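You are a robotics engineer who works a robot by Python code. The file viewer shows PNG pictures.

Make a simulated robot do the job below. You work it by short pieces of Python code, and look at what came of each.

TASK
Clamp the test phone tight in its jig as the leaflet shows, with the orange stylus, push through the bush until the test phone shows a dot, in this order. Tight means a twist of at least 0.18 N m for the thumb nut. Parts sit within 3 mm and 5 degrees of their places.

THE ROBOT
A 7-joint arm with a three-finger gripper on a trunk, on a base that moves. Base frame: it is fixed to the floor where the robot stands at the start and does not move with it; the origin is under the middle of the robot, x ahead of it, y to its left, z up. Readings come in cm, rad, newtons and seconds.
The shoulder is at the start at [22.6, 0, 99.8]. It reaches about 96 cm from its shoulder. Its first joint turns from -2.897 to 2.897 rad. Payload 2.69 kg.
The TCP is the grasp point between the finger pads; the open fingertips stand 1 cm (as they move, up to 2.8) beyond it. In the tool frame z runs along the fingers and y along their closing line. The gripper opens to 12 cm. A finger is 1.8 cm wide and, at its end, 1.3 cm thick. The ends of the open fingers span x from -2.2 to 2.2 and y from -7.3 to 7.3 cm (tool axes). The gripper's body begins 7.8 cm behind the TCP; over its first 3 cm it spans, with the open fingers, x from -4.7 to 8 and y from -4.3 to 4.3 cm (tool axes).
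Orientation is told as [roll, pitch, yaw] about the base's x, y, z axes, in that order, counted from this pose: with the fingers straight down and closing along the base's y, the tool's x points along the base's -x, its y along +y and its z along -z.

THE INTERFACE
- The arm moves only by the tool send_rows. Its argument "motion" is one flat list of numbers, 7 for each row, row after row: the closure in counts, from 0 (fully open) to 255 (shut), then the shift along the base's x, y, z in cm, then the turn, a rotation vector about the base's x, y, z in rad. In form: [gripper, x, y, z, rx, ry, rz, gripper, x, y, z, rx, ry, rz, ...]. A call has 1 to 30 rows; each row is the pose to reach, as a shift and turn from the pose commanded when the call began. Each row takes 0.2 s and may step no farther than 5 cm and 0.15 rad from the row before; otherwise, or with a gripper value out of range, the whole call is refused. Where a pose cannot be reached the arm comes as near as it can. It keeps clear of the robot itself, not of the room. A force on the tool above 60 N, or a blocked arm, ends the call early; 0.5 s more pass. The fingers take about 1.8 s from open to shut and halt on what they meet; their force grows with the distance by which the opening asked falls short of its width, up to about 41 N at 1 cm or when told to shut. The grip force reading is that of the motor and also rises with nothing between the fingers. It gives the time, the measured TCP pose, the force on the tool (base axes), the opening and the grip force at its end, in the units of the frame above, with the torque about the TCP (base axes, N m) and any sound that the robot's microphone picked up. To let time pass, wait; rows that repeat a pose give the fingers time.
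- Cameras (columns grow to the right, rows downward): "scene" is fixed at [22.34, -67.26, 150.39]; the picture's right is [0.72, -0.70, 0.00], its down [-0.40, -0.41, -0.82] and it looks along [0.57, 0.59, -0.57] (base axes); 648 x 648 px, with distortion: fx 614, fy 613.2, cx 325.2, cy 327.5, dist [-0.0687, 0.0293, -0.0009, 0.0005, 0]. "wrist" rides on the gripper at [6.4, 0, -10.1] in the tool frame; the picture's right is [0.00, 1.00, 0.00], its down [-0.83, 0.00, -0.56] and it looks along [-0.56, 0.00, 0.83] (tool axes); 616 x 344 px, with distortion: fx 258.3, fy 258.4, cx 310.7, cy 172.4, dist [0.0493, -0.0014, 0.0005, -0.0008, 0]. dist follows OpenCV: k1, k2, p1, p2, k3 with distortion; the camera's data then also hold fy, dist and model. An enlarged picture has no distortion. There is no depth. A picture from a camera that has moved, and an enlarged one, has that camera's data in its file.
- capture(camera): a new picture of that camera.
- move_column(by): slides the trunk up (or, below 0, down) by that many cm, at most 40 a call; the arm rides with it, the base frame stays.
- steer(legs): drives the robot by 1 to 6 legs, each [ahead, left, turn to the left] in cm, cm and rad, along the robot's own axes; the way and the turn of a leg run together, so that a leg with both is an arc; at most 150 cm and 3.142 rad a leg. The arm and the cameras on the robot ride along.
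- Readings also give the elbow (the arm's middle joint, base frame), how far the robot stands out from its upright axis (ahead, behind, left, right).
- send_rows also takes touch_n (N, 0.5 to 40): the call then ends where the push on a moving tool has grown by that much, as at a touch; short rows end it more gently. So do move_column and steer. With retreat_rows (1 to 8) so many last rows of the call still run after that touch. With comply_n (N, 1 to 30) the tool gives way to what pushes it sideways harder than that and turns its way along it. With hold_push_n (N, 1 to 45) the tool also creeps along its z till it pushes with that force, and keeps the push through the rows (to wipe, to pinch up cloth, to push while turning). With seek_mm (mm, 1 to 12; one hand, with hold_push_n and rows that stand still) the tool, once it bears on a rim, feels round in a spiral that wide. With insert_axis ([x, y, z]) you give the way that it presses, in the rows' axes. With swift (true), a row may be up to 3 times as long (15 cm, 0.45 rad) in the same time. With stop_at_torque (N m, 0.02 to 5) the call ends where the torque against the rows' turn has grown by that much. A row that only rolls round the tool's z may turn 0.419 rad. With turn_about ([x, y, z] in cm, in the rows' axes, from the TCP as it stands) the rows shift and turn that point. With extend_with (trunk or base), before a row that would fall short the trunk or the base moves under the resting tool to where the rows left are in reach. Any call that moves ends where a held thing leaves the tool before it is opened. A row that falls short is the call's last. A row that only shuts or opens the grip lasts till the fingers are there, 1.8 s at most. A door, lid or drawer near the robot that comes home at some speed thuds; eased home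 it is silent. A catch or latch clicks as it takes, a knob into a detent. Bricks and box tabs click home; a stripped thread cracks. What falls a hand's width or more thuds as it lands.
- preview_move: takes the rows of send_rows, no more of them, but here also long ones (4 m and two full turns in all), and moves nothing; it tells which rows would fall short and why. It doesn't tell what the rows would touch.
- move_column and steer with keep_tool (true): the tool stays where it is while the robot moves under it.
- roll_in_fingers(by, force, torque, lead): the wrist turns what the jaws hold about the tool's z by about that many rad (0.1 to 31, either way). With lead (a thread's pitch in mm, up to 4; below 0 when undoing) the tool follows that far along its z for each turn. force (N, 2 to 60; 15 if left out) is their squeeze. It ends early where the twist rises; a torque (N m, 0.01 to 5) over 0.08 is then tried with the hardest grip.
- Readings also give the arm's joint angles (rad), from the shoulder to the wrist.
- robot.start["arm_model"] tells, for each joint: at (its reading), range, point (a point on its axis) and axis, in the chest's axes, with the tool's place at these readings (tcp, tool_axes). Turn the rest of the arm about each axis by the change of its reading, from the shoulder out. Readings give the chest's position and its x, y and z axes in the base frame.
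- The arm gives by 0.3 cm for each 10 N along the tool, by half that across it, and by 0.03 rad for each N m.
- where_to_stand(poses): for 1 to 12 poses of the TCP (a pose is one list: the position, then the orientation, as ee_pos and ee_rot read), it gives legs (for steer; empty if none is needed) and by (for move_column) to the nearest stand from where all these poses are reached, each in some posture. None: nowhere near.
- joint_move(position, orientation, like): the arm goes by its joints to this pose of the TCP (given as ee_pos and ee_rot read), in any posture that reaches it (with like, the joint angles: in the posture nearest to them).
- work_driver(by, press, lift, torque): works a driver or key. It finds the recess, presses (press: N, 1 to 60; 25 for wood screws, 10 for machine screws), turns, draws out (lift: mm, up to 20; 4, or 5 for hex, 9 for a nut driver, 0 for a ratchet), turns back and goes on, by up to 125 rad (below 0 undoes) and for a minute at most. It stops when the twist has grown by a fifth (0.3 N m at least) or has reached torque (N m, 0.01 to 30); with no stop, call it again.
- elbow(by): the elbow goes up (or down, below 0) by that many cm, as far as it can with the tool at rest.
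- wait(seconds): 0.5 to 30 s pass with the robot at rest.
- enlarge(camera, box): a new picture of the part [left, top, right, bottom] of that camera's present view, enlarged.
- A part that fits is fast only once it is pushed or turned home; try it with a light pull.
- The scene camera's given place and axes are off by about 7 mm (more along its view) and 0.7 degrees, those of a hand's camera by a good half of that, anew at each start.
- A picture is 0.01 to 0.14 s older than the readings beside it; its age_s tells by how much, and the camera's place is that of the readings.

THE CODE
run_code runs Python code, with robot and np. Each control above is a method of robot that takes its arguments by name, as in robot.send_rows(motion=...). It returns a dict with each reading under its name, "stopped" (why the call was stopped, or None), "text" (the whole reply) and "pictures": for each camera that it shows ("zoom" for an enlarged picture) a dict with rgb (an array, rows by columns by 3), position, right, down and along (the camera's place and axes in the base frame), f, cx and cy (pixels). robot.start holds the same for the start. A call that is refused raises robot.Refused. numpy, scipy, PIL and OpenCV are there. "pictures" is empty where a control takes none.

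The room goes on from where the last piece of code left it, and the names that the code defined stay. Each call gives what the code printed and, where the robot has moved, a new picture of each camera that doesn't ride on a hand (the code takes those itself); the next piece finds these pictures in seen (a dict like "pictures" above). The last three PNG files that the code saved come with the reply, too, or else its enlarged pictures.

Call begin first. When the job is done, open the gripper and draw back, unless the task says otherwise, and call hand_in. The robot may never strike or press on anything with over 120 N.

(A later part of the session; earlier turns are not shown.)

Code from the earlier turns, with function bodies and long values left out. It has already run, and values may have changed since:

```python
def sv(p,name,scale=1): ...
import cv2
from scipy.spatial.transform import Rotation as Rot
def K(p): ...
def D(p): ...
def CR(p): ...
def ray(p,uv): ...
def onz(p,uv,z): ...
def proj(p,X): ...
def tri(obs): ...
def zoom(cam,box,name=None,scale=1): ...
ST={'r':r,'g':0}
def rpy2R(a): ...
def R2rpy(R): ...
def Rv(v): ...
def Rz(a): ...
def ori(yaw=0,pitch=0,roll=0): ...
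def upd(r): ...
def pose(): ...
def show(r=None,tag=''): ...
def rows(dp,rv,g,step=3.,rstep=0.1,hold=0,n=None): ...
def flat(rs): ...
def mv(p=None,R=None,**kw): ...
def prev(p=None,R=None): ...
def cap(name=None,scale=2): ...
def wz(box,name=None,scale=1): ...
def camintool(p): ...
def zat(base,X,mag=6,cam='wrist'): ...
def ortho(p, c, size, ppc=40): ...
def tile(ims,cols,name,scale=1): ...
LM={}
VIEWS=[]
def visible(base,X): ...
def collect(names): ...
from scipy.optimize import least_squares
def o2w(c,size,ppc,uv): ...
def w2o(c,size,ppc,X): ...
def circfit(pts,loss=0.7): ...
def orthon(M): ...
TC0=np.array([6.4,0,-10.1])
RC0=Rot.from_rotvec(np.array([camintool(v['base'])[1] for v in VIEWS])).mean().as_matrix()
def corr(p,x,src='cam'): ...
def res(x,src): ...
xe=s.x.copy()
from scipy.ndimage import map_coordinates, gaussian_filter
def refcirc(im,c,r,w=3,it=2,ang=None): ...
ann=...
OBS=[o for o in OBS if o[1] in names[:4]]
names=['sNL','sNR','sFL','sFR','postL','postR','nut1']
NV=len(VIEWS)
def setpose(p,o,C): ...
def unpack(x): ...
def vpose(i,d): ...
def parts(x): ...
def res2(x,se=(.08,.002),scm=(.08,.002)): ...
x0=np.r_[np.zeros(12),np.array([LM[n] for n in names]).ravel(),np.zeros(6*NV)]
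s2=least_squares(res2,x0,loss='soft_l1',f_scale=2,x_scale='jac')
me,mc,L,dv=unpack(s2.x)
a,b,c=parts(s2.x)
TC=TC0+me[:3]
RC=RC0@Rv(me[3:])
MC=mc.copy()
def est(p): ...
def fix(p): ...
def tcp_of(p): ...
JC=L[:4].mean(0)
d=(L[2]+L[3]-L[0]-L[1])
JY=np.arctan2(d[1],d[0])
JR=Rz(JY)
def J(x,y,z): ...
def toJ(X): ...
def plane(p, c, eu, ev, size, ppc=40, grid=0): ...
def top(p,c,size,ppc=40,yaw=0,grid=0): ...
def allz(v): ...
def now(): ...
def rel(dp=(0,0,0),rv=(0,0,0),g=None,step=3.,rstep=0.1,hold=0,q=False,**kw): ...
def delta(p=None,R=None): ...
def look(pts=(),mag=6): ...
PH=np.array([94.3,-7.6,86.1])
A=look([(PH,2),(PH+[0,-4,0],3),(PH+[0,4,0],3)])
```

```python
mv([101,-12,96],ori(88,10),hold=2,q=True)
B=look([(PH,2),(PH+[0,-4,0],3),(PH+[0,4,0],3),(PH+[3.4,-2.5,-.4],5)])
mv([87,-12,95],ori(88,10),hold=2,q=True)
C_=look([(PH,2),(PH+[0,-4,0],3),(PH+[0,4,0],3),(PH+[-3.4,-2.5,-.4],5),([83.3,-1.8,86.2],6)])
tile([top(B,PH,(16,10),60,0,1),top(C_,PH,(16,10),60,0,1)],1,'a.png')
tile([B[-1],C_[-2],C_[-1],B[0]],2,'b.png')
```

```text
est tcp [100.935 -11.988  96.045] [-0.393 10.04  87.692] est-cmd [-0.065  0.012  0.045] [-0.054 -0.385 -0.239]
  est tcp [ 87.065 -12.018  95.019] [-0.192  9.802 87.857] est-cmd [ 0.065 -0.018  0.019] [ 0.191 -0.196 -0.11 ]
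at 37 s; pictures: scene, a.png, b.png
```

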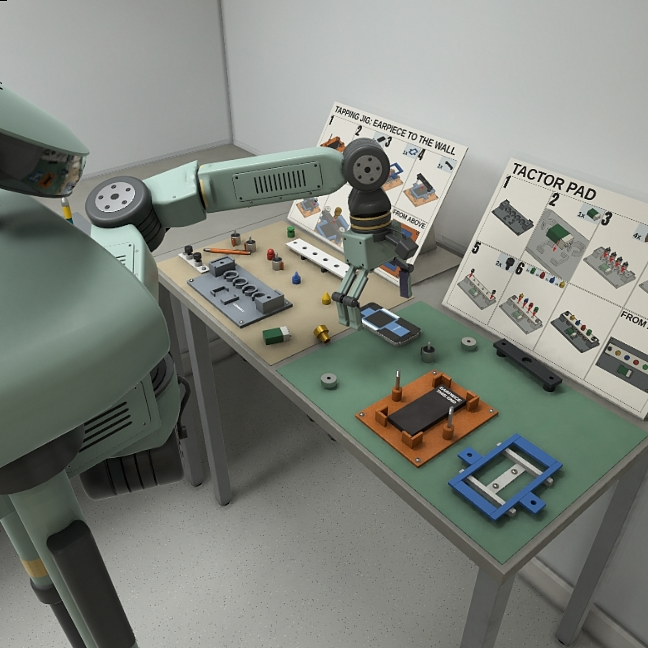

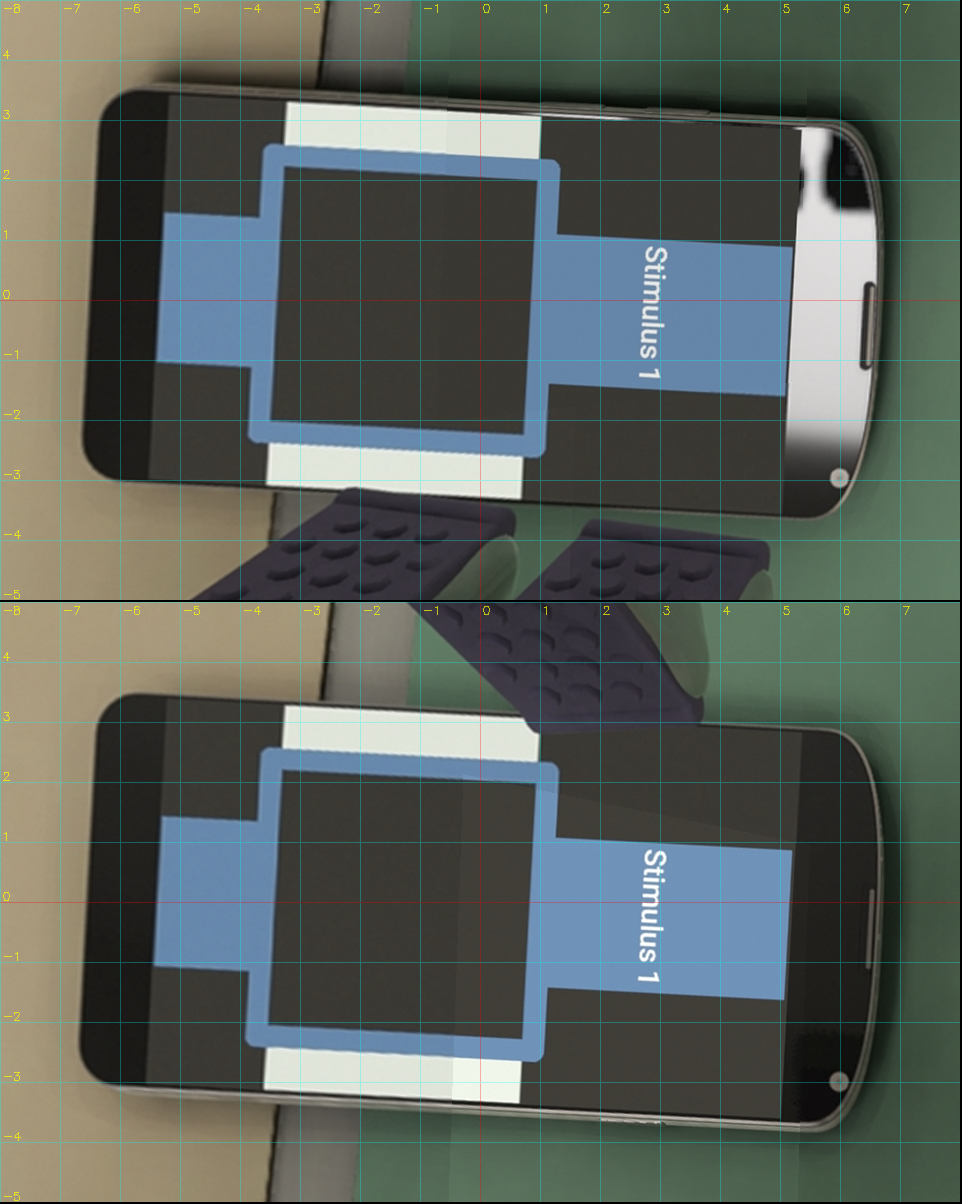

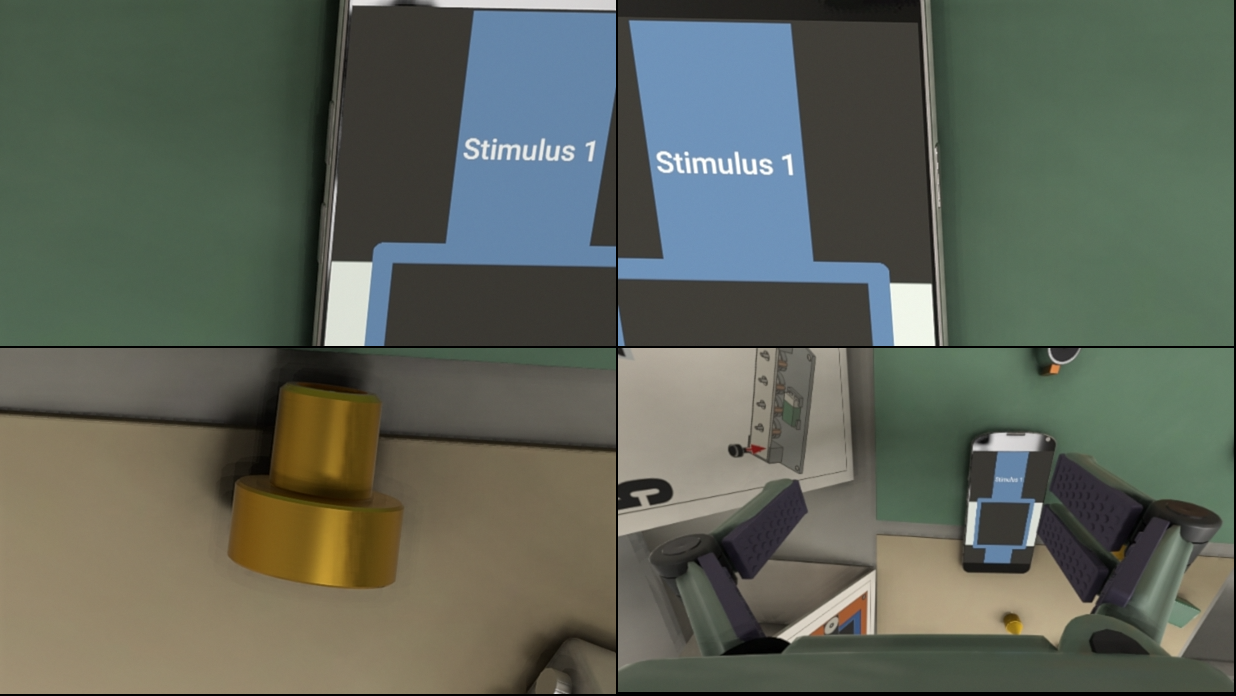

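```python
def edgefit(im,p0,p1,w=8,n=40):
    # finds the strongest edge near segment p0-p1; returns point and direction
    g=gaussian_filter(im.astype(float),(1,1,0));p0=np.array(p0,float);p1=np.array(p1,float)
    d=(p1-p0)/np.linalg.norm(p1-p0);nn=np.array([-d[1],d[0]]);ts=np.arange(-w,w+.01,.25);S=np.linspace(0,1,n);off=[]
    for s_ in S:
        P=p0+(p1-p0)*s_+np.outer(ts,nn)
        pr=np.stack([map_coordinates(g[...,k],[P[:,1],P[:,0]],order=1,mode='nearest') for k in range(3)],1)
        gr=gaussian_filter(np.linalg.norm(np.gradient(pr,axis=0),axis=1),2);off.append(ts[gr.argmax()])
    f=least_squares(lambda x:x[0]+(x[1]-x[0])*S-off,[np.median(off)]*2,loss='cauchy',f_scale=0.5).x
    return p0+f[0]*nn,p1+f[1]*nn
def wedge(ps,X0,X1,w=0.12,ppc=80):
    # refine a horizontal world edge between X0 and X1 (same z)
    X0=np.array(X0,float);X1=np.array(X1,float);c=(X0+X1)/2;Ln=np.linalg.norm(X1-X0);eu=(X1-X0)/Ln;ev=np.cross([0,0,1],eu)
    im=plane(ps,c,eu,ev,(Ln+.2,2*w+.3),ppc);H,W=im.shape[:2]
    a,b=edgefit(im,((W-1)/2-Ln/2*ppc,(H-1)/2),((W-1)/2+Ln/2*ppc,(H-1)/2),w*ppc)
    f=lambda q:c+(q[0]-(W-1)/2)/ppc*eu-(q[1]-(H-1)/2)/ppc*ev
    return f(a),f(b)
def phonepose(ps,c,yaw,w=0.15):
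    F=lambda x,y:c+Rz(yaw)@np.array([x,y,0.])
    ed=[wedge(ps,F(1.4,s*1.25),F(5.0,s*1.25),w) for s in(1,-1)]+[wedge(ps,F(-5.3,s*1.25),F(-4.0,s*1.25),w) for s in (1,-1)]
    a=(ed[0][0]+ed[0][1]+ed[1][0]+ed[1][1])/4;b=(ed[2][0]+ed[2][1]+ed[3][0]+ed[3][1])/4
    yw=np.arctan2((a-b)[1],(a-b)[0]);e=Rz(yw)@[1,0,0]
    t=np.mean(wedge(ps,F(5.2,-1),F(5.2,1),w*1.5),0);bt=np.mean(wedge(ps,F(-5.35,-1),F(-5.35,1),w*1.5),0)
    m=(t+bt)/2; cen=a+e*((m-a)@e)
    return cen,yw,(t-bt)@e,np.linalg.norm(np.mean(ed[0],0)-np.mean(ed[1],0))
for ps in (A,B,C_):
    c,yw,ln,wd=phonepose(ps,PH+[-0.05,0,0],np.radians(-93.2)); print(c,np.degrees(yw),ln,wd)
c,yw,_,_=phonepose(A,PH+[-0.05,0,0],np.radians(-93.2))
tile([top(A,c,(8,14.6),65,yw,.5),top(B,c,(8,14.6),65,yw,.5)],2,'a.png')
tile([top(allz(VIEWS[11]),J(-6.3,3,87.2),(3,3),180,JY,.25),top(allz(VIEWS[11]),J(-6.3,-3,87.2),(3,3),180,JY,.25),top(allz(VIEWS[6]),J(6.3,3,87.2),(3,3),180,JY,.25),top(allz(VIEWS[6]),J(6.3,-3,87.2),(3,3),180,JY,.25)],2,'b.png')
```

```text
[94.254 -7.47  86.1  ] -93.10950506229243 10.580084207357421 2.5146132728726434
[94.223 -7.529 86.1  ] -93.16325541613625 10.539536880314328 2.4922937436689248
[94.197 -7.483 86.1  ] -93.10397791882305 10.526641620232613 2.5011222385191023
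at 37 s; pictures: a.png, b.png
```

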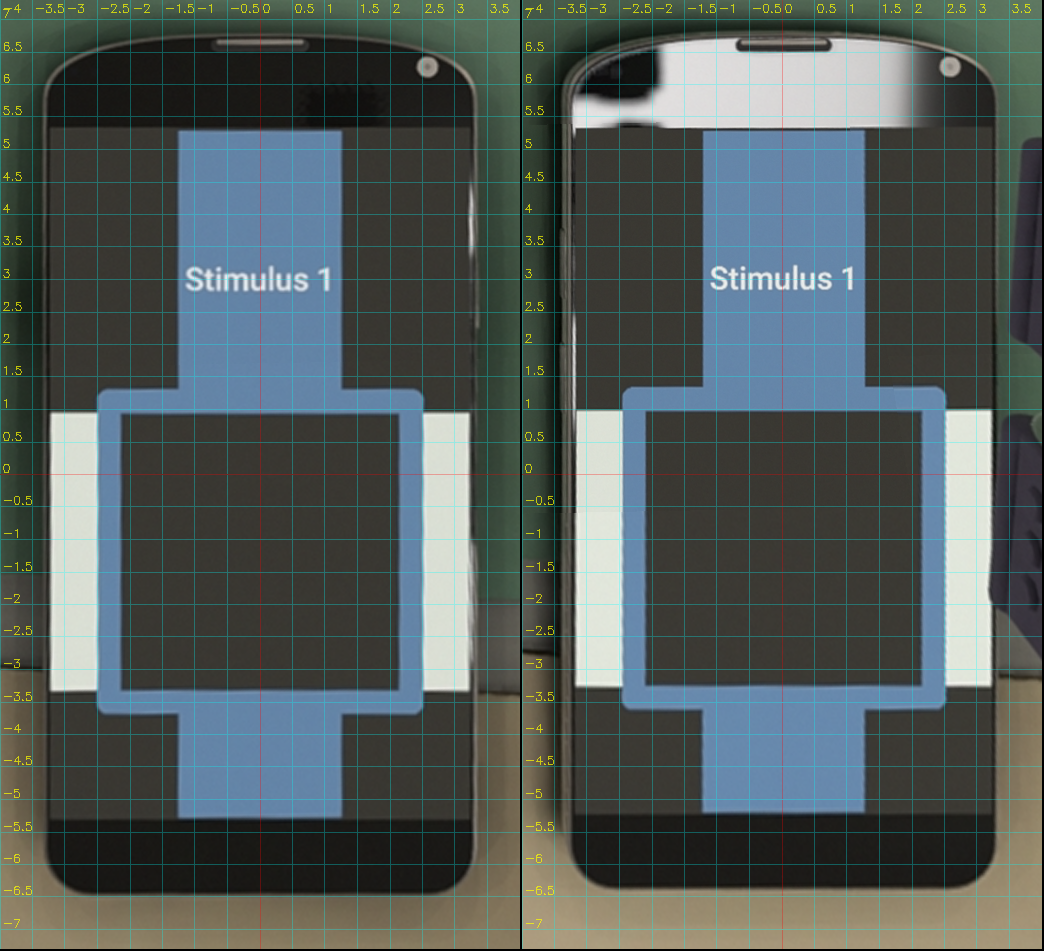

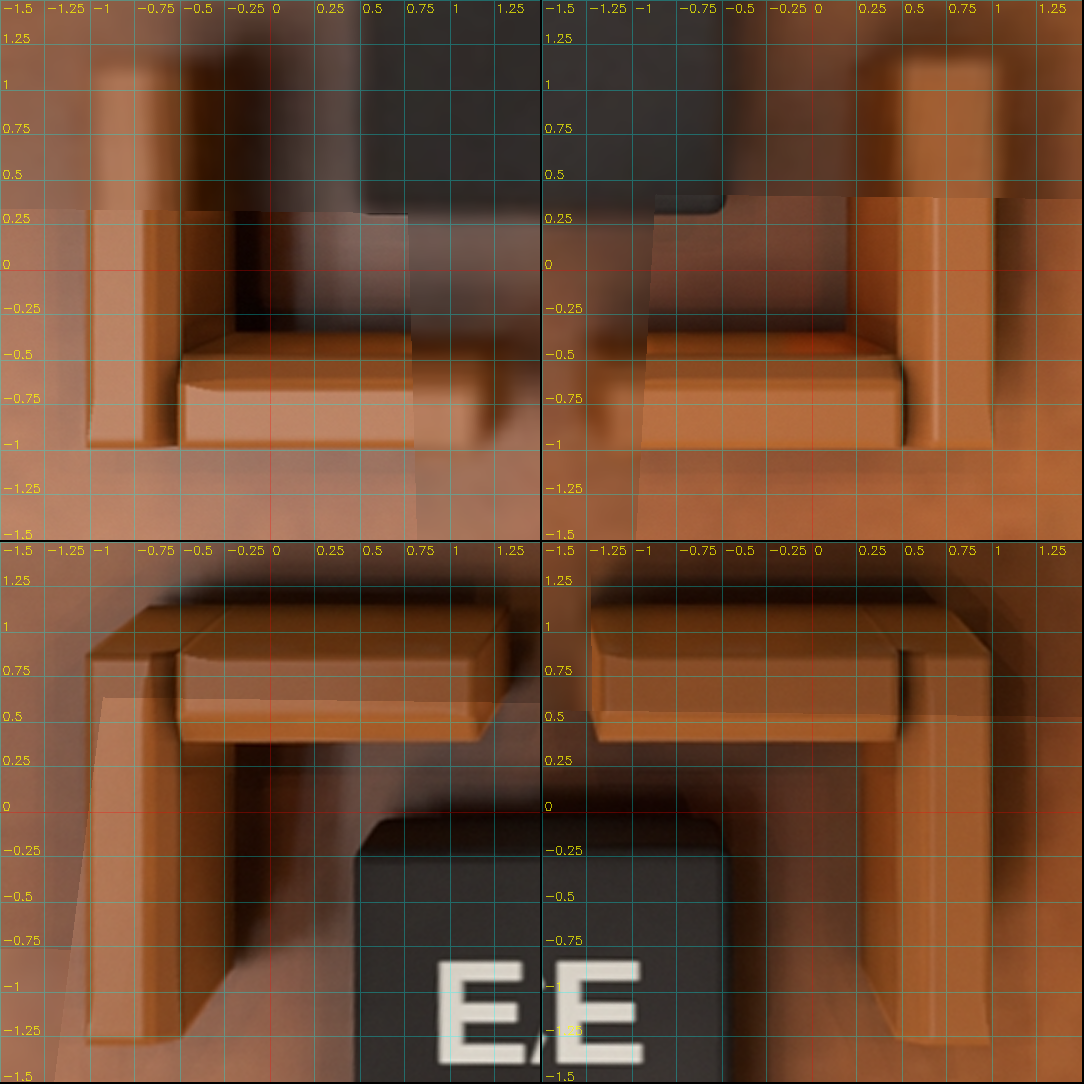

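```python
PHC=np.array([94.217,-7.644,86.1]); PHY=np.radians(-93.12)
mv([83,-12,93],ori(87,0),hold=1,q=True)
GW=[];GV={}
def grip(g,q=False):
    ST['g']=g; r=upd(robot.send_rows(motion=flat([[g,0,0,0,0,0,0]]*3)))
    if not q: show(r)
    return r
for g in [40,80,100,120,160,200,230,255]:
    r=grip(g,True); GW.append((g,r['width'],r['grip_force'])); GV[g]=look()[0]
print(GW)
tile([GV[g] for g in GV],2,'a.png')
zoom('scene',[330,280,440,390],'b.png')
```

```text
est tcp [ 82.97  -11.895  93.122] [-0.282 -0.055 86.925] est-cmd [-0.03   0.105  0.122] [ 0.04  -0.285 -0.075]
  est tcp [ 82.97  -11.895  93.122] [-0.28  -0.055 86.924] est-cmd [-0.03   0.105  0.122] [ 0.04  -0.282 -0.076]
  est tcp [ 82.965 -11.895  93.122] [-0.281 -0.055 86.924] est-cmd [-0.035  0.105  0.122] [ 0.04  -0.284 -0.076]
  est tcp [ 82.97  -11.895  93.122] [-0.282 -0.053 86.925] est-cmd [-0.03   0.105  0.122] [ 0.038 -0.285 -0.075]
  est tcp [ 82.97  -11.895  93.122] [-0.282 -0.053 86.925] est-cmd [-0.03   0.105  0.122] [ 0.038 -0.285 -0.075]
  est tcp [ 82.97  -11.895  93.122] [-0.281 -0.055 86.925] est-cmd [-0.03   0.105  0.122] [ 0.04  -0.283 -0.075]
  est tcp [ 82.97  -11.895  93.122] [-0.281 -0.055 86.924] est-cmd [-0.03   0.105  0.122] [ 0.04  -0.284 -0.076]
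  est tcp [ 82.97  -11.895  93.122] [-0.281 -0.055 86.924] est-cmd [-0.03   0.105  0.122] [ 0.04  -0.284 -0.076]
[(40, 10.09, 0.0), (80, 8.21, 0.1), (100, 7.26, 0.0), (120, 6.39, 0.1), (160, 4.48, 0.1), (200, 2.6, 0.0), (230, 1.23, 0.2), (255, 0.02, 33.9)]
at 47 s; pictures: scene, a.png, b.png
```

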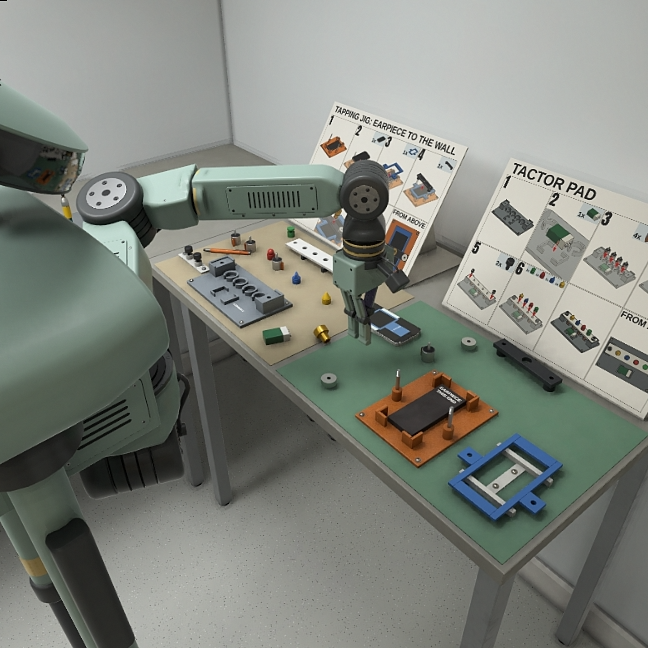

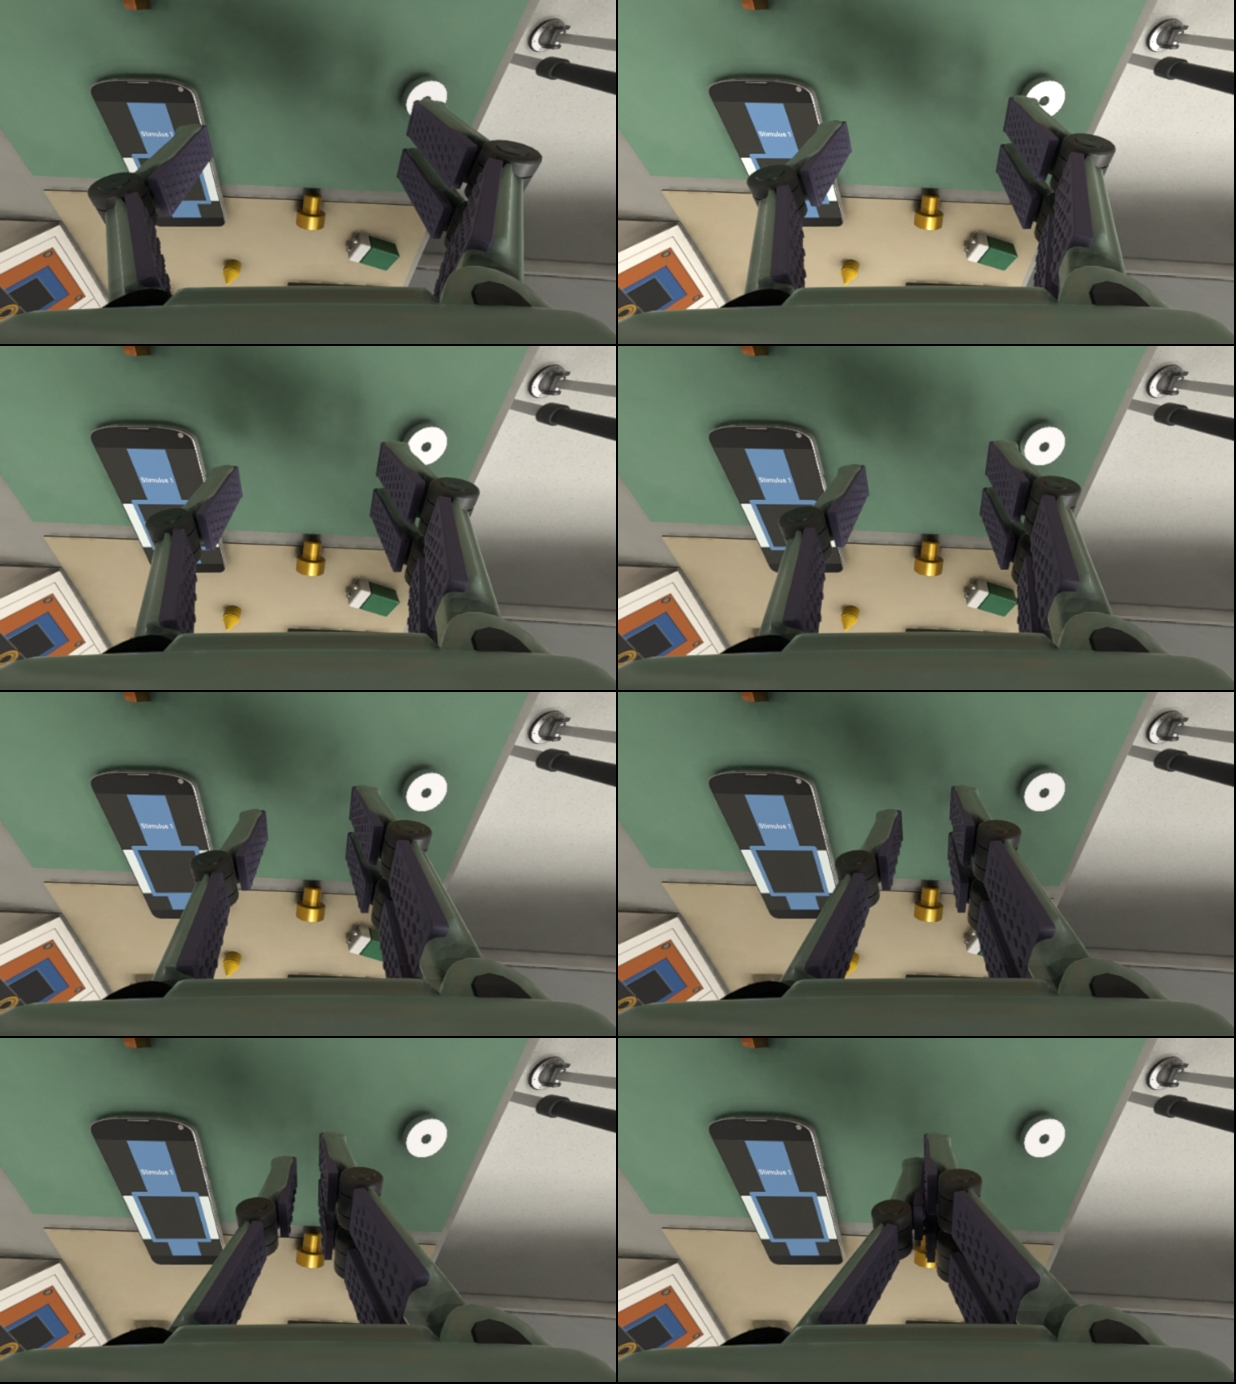

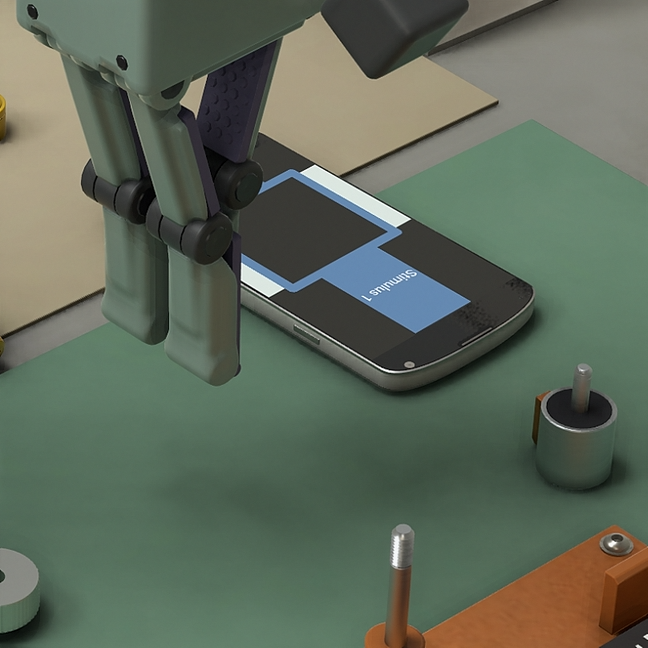

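```python
def G(w): return int(round(np.clip(255*(1-w/12.),0,255)))
ST['cmd']=(ST['cmd'][0]+[0,0.03,0.08],Rv(np.radians([0.05,-0.28,-0.1]))@ST['cmd'][1])
def mf():
    r=upd(robot.wait(seconds=1.0)); return np.array(r.get('mean force',r['contact_force']),float)
grip(G(2.6),True)
mv([83,-12,88.8],ori(87,0),hold=1)
r=robot.wait(seconds=1.0); print(r['text'])
r=rel([0,0,-1.4],step=0.08,touch_n=2); print(ST['cmd'][0], mf())
print(ST['r']['text'])
```

```text
t 49.3 p [82.85, -11.92, 88.56] rot [ 0.06  0.17 87.09] F [-0.3, -0.3, 0.1] T [0.0, -0.02, -0.01] w 2.6 gf 0.0 
   > joints allow a turn about the tool's z of: [2.269, -3.84]
   meas-cmd [-0.15  0.08 -0.24]
t: 50.3
ee_pos: [82.83, -11.93, 88.6]
ee_rot: [-0.001, 0.003, 1.52]
contact_force: [0.4, -0.3, -0.6]
mean force: [-0.06, 0.05, 0.02]
torque: [0.02, 0.0, 0.0]
width: 2.6
grip_force: 0.0
joint angles: [-1.127, 1.881, 1.435, 1.991, 1.23, 1.56, 0.742]
elbow: [57.47, 13.72, 111.55]
trunk travel left (down, up): [-57.5, 3.8]
robot x, y, heading: [17.08, -15.66, 0.001]
stands out: [70.9, 30.6, 36.7, 30.6]
chest position: [29.75, -15.61, 99.88]
chest axes: [[1.0, 0.0016, 0.0], [-0.0016, 1.0, 0.0], [0.0, 0.0, 1.0]]
 t 53.2 p [83.07, -12.01, 88.06] rot [-0.06  0.17 87.09] F [-0.3, -0.2, 0.2] T [-0.01, 0.01, -0.03] w 2.6 gf 0.1 STOP:stopped in row 12: the force on the tool changed by as much as was asked; the commanded pose now lies on the row's line, as far along as the tool got
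   > joints allow a turn about the tool's z of: [2.269, -3.84]
   > stopped in row 12: the force on the tool changed by as much as was asked; the commanded pose now lies on the row's line, as far along as the tool got
   meas-cmd [ 0.018 -0.007 -0.003]
[ 83.052 -12.003  88.063] [-0.03  0.01  0.14]
t: 54.2
ee_pos: [82.9, -11.9, 88.01]
ee_rot: [-0.001, 0.003, 1.52]
contact_force: [-0.1, -0.1, 1.2]
mean force: [-0.03, 0.01, 0.14]
torque: [0.04, -0.01, 0.0]
width: 2.6
grip_force: 0.0
joint angles: [-1.127, 1.873, 1.447, 1.998, 1.243, 1.552, 0.738]
elbow: [57.58, 13.84, 110.86]
trunk travel left (down, up): [-57.6, 3.7]
robot x, y, heading: [17.08, -15.66, 0.001]
stands out: [70.9, 30.6, 36.8, 30.6]
chest position: [29.75, -15.61, 99.88]
chest axes: [[1.0, 0.0016, 0.0], [-0.0016, 1.0, 0.0], [0.0, 0.0, 1.0]]
at 54 s; pictures: scene
```

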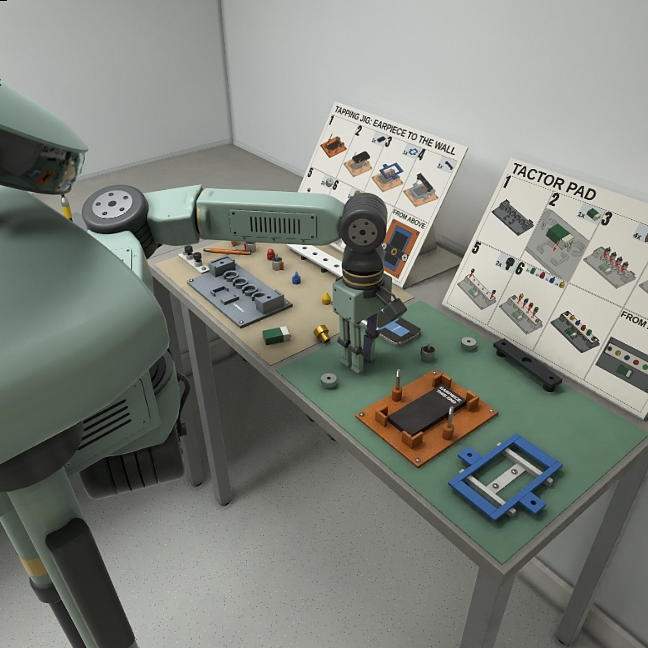

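```python
for k in range(3): mf(); print(ST['r']['ee_pos'])
for k in range(3):
    rel([0,0,-0.05],q=True); f=mf(); print(ST['cmd'][0],now()[0],f)
rel([0,0,0.8],q=True)
grip(G(6.8),True)
mv([83,-12,88.1],q=True,hold=1); print(mf())
for k in range(12):
    rel([0,0,-0.07],q=True); f=mf(); print(ST['cmd'][0],now()[0],f)
    if f[2]>3: break
rel([0,0,1.5],q=True)
```

```text
[82.9, -11.9, 88.01]
[82.9, -11.9, 88.01]
[82.9, -11.9, 88.01]
[ 83.052 -12.003  88.013] [ 82.915 -11.94   87.998] [-0.01 -0.03  2.57]
[ 83.052 -12.003  87.963] [ 82.915 -11.94   87.998] [0.16 0.29 2.59]
[ 83.052 -12.003  87.913] [ 82.915 -11.94   87.998] [ 0.64 -0.09  2.73]
[-0.3  -0.08  0.18]
[ 83.   -12.    88.03] [ 82.948 -11.946  87.954] [-0.03  0.28  0.3 ]
[ 83.   -12.    87.96] [ 82.932 -11.981  87.887] [-0.01  0.05  0.  ]
[ 83.   -12.    87.89] [ 82.891 -12.054  87.814] [0.07 0.19 0.15]
[ 83.   -12.    87.82] [ 82.891 -12.049  87.814] [ 0.15 -0.08 -0.04]
[ 83.   -12.    87.75] [ 82.903 -12.111  87.752] [-0.32  0.42  2.45]
[ 83.   -12.    87.68] [ 82.899 -12.111  87.752] [-0.04  0.13  4.89]
at 74 s; pictures: scene
```

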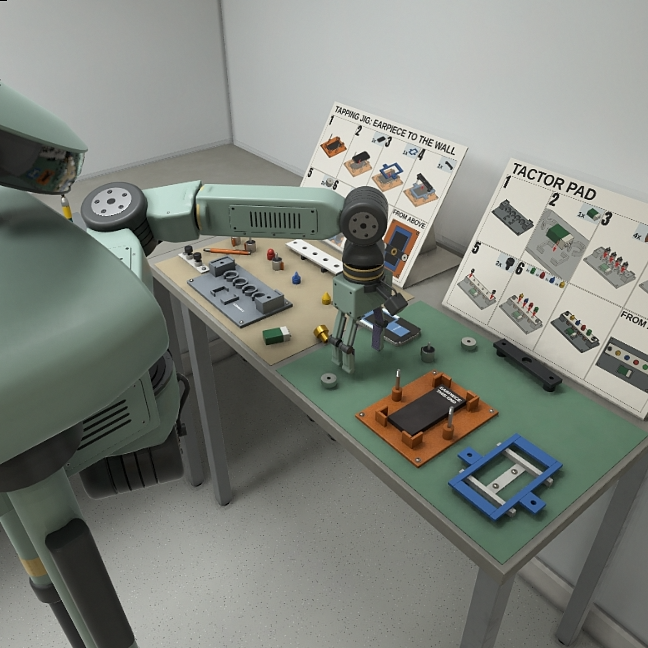

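```python
def tipz(w): return 2.8-6.3+np.sqrt(6.3**2-(w/2-1.63)**2)
ZM=85.2
mv([83,-12,92],q=True); grip(G(8.2),True)
gp=PHC+Rz(PHY)@[2.55,0,0]; Rg=ori(np.degrees(PHY)+180,0)
mv([gp[0],gp[1],92],Rg,hold=1,q=True)
mv([gp[0],gp[1],89.5],Rg,hold=2)
A=look([(PH,2),(PH+[0,-4,0],3)])
print(phonepose(A,PH+[-0.05,0,0],PHY))
sv(A[0],'a.png',2)
zoom('scene',[335,270,445,380],'b.png')
```

```text
t 77.7 p [94.0, -10.31, 89.57] rot [ 0.23  0.   86.97] F [0.4, 0.8, -0.6] T [-0.04, 0.02, -0.05] w 8.2 gf 0.2 
   > mean force: [0.42, -0.15, -0.11]
   > joints allow a turn about the tool's z of: [2.094, -4.014]
   meas-cmd [-0.078 -0.12   0.07 ]
  est tcp [ 93.976 -10.32   89.561] [ 0.145  0.014 86.951] est-cmd [-0.103 -0.13   0.061] [-0.006  0.146  0.071]
(array([94.217, -7.436, 86.1  ]), np.float64(-1.625759667868377), np.float64(10.507984434718146), np.float64(2.499702354478152))
at 78 s; pictures: scene, a.png, b.png
```

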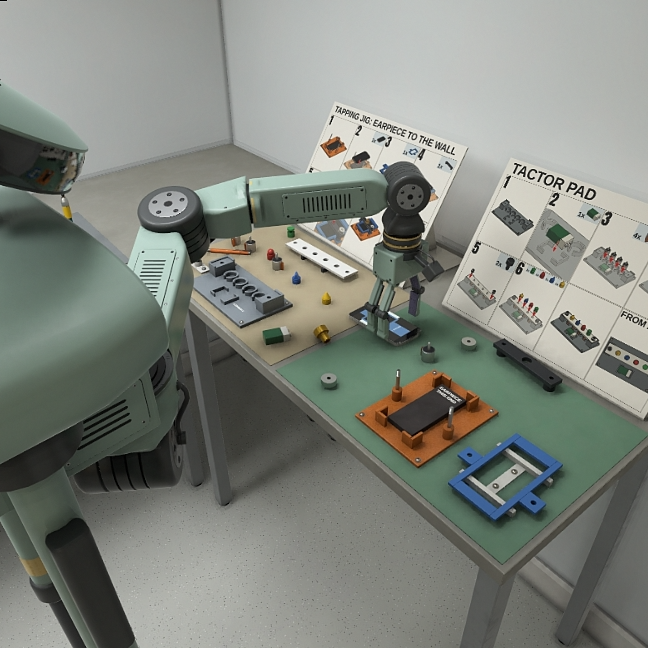

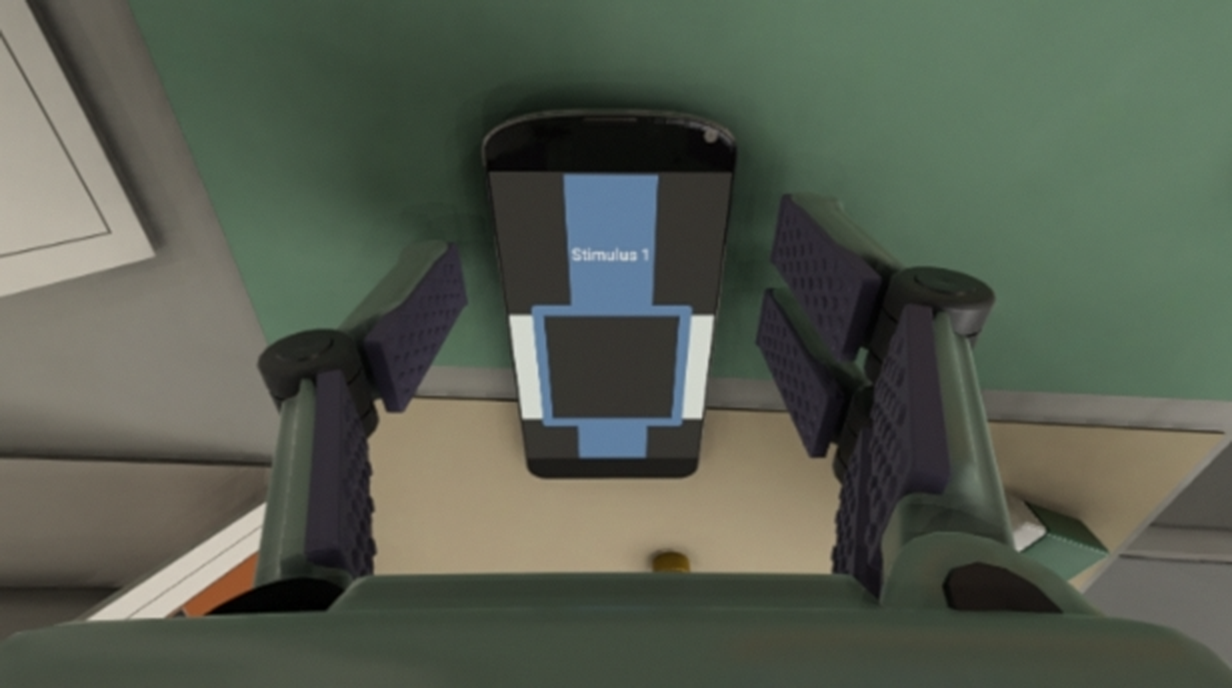

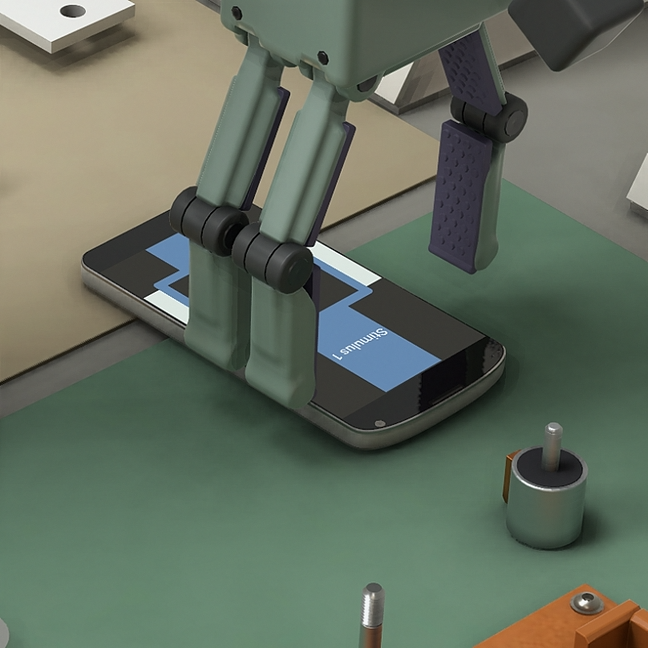

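```python
rel([0.09,0.2,0],q=True)
rel([0,0,87.88-89.53],step=0.4,touch_n=4,hold=1)
grip(G(7.1),True); print(mf())
grip(G(6.3)); print(mf())
A1=look([(PH,2),(PH+[0,-4,0],3)]); print(phonepose(A1,PH+[-0.05,0,0],PHY))
```

```text
t 79.7 p [94.18, -9.95, 87.79] rot [ 0.23  0.   86.97] F [-0.2, -0.3, -0.6] T [0.01, 0.0, 0.01] w 8.2 gf 0.0 
   > joints allow a turn about the tool's z of: [1.92, -4.014]
   meas-cmd [ 0.012  0.04  -0.06 ]
[-0.11 -0.09 -0.03]
 t 82.7 p [94.19, -9.96, 87.81] rot [ 0.11  0.   86.97] F [-0.2, -0.3, 0.4] T [0.02, -0.03, 0.02] w 6.69 gf 14.6 
   > mean force: [0.08, 0.03, 0.38]
   > joints allow a turn about the tool's z of: [1.92, -4.014]
   > heard: click, click, click
[0.52 0.19 0.39]
  est tcp [94.133 -9.987 87.847] [ 0.205  0.004 87.016] est-cmd [-0.035  0.003 -0.003] [0.006 0.205 0.136]
(array([94.266, -7.424, 86.1  ]), np.float64(-1.621821357939), np.float64(10.597278121064116), np.float64(2.46869033582595))
at 84 s; pictures: scene, 248_zoom.png, 249_zoom.png
```

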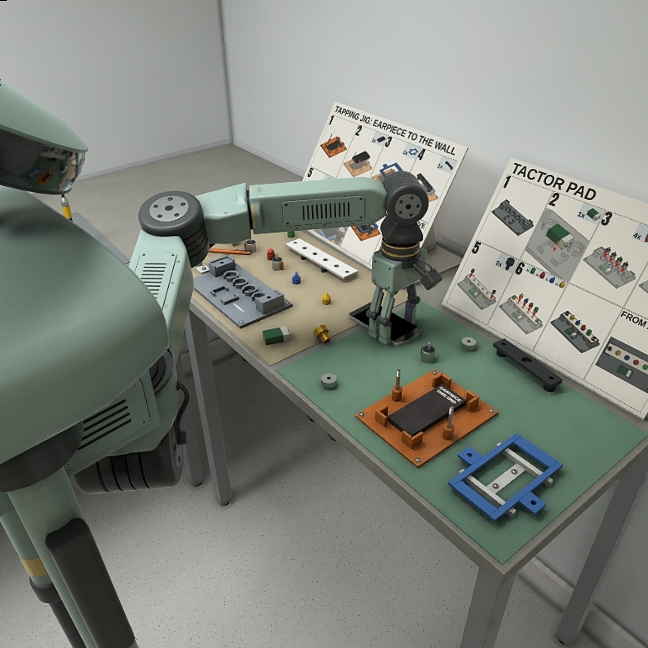

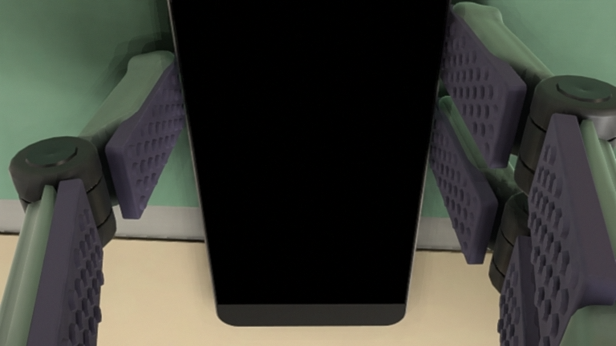

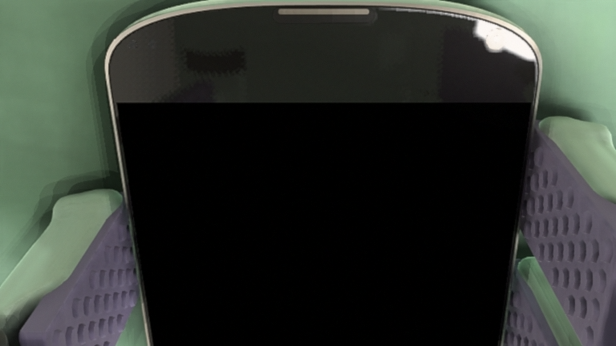

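```python
grip(G(8.2)); 
r=upd(robot.wait(seconds=1)); show(r)
A2=look([(PH,2)]); sv(A2[0],'a.png',2)
zoom('scene',[335,270,445,380],'b.png')
```

```text
t 84.9 p [94.18, -9.96, 87.81] rot [ 0.11  0.   86.97] F [-0.2, -0.5, -0.1] T [-0.04, 0.02, 0.01] w 8.17 gf 0.1 
   > mean force: [-0.01, -0.3, 0.24]
   > joints allow a turn about the tool's z of: [1.92, -4.014]
 t 85.9 p [94.18, -9.96, 87.81] rot [ 0.11  0.   86.97] F [0.2, 0.2, 0.5] T [-0.01, -0.02, 0.01] w 8.17 gf 0.0 
   > mean force: [-0.04, -0.2, -0.18]
  est tcp [94.133 -9.987 87.847] [ 0.144  0.004 87.016] est-cmd [-0.035  0.003 -0.003] [0.003 0.144 0.136]
at 86 s; pictures: scene, a.png, b.png
```

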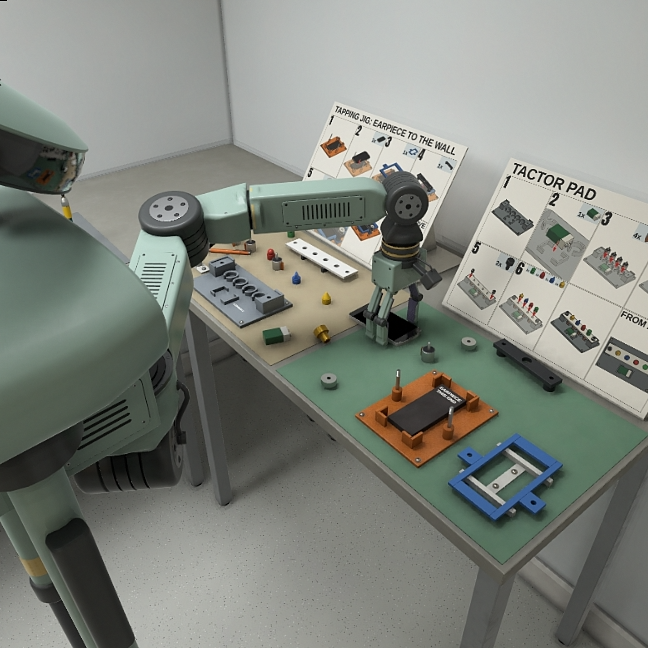

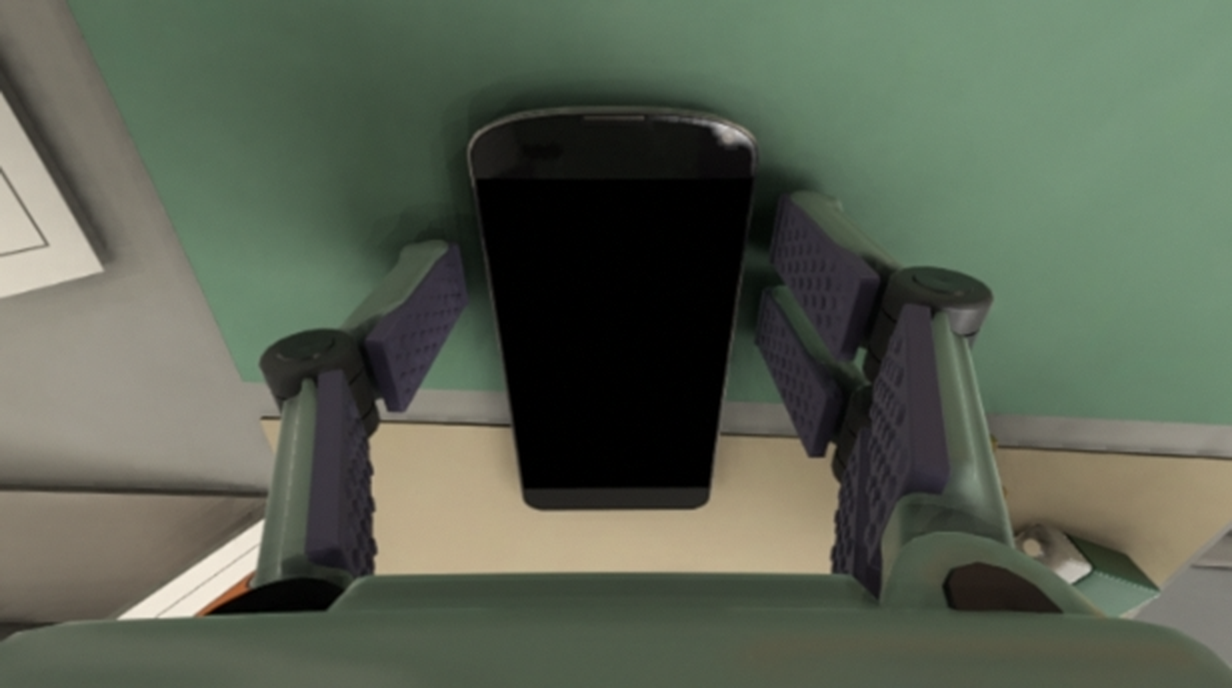

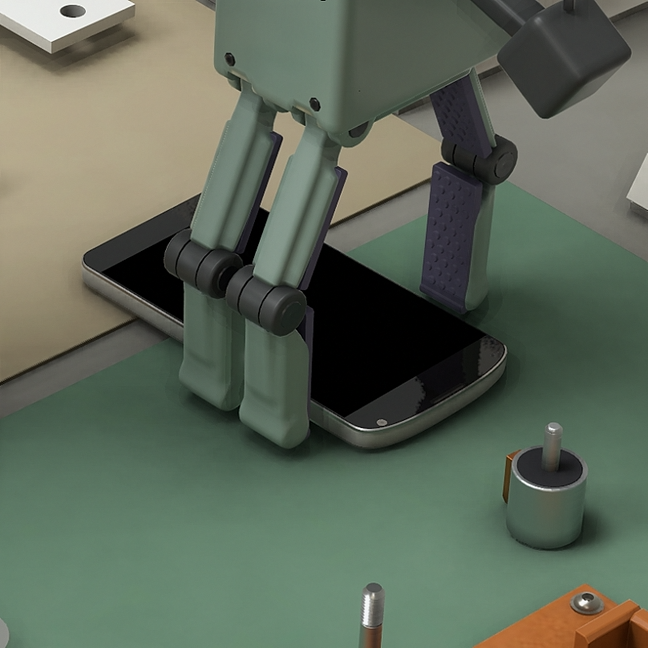

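```python
# calibrate the scene camera on the jig landmarks later; first the keys from the earlier wrist views
cB,yB,_,_=phonepose(B,PH+[-0.05,0,0],PHY); cC,yC,_,_=phonepose(C_,PH+[-0.05,0,0],PHY)
eB=Rz(yB);eC=Rz(yC)
i1=plane(B,cB+eB@[0.15+2.5,3.35,-0.45],eB@[1,0,0],eB@[0,1,0],(6,1.6),200,0.5)
i2=plane(C_,cC+eC@[0.15+2.5,-3.35,-0.45],eC@[1,0,0],eC@[0,1,0],(6,1.6),200,0.5)
gam=lambda im,g=0.6:(255*(im/255.)**g).astype(np.uint8)
t,R=tcp_of(A1[0])
i3=plane(A1,t+R@[0.9,-4.2,0],R@[0,0,1],R@[0,-1,0],(9,3.6),130,0.5)
tile([gam(i1),gam(i2),gam(i3)],1,'a.png')
# heights in the jig
ims=[]
for i in (11,7,4):
    ims.append(top(allz(VIEWS[i]),J(-1.322,5.407,87.4),(3,3),130,JY,.5))
for i in (11,7,4):
    ims.append(top(allz(VIEWS[i]),J(4.8,1.5,86.7),(3,3),130,JY,.5))
tile(ims,3,'b.png')
```

```text
at 86 s; pictures: a.png, b.png
```

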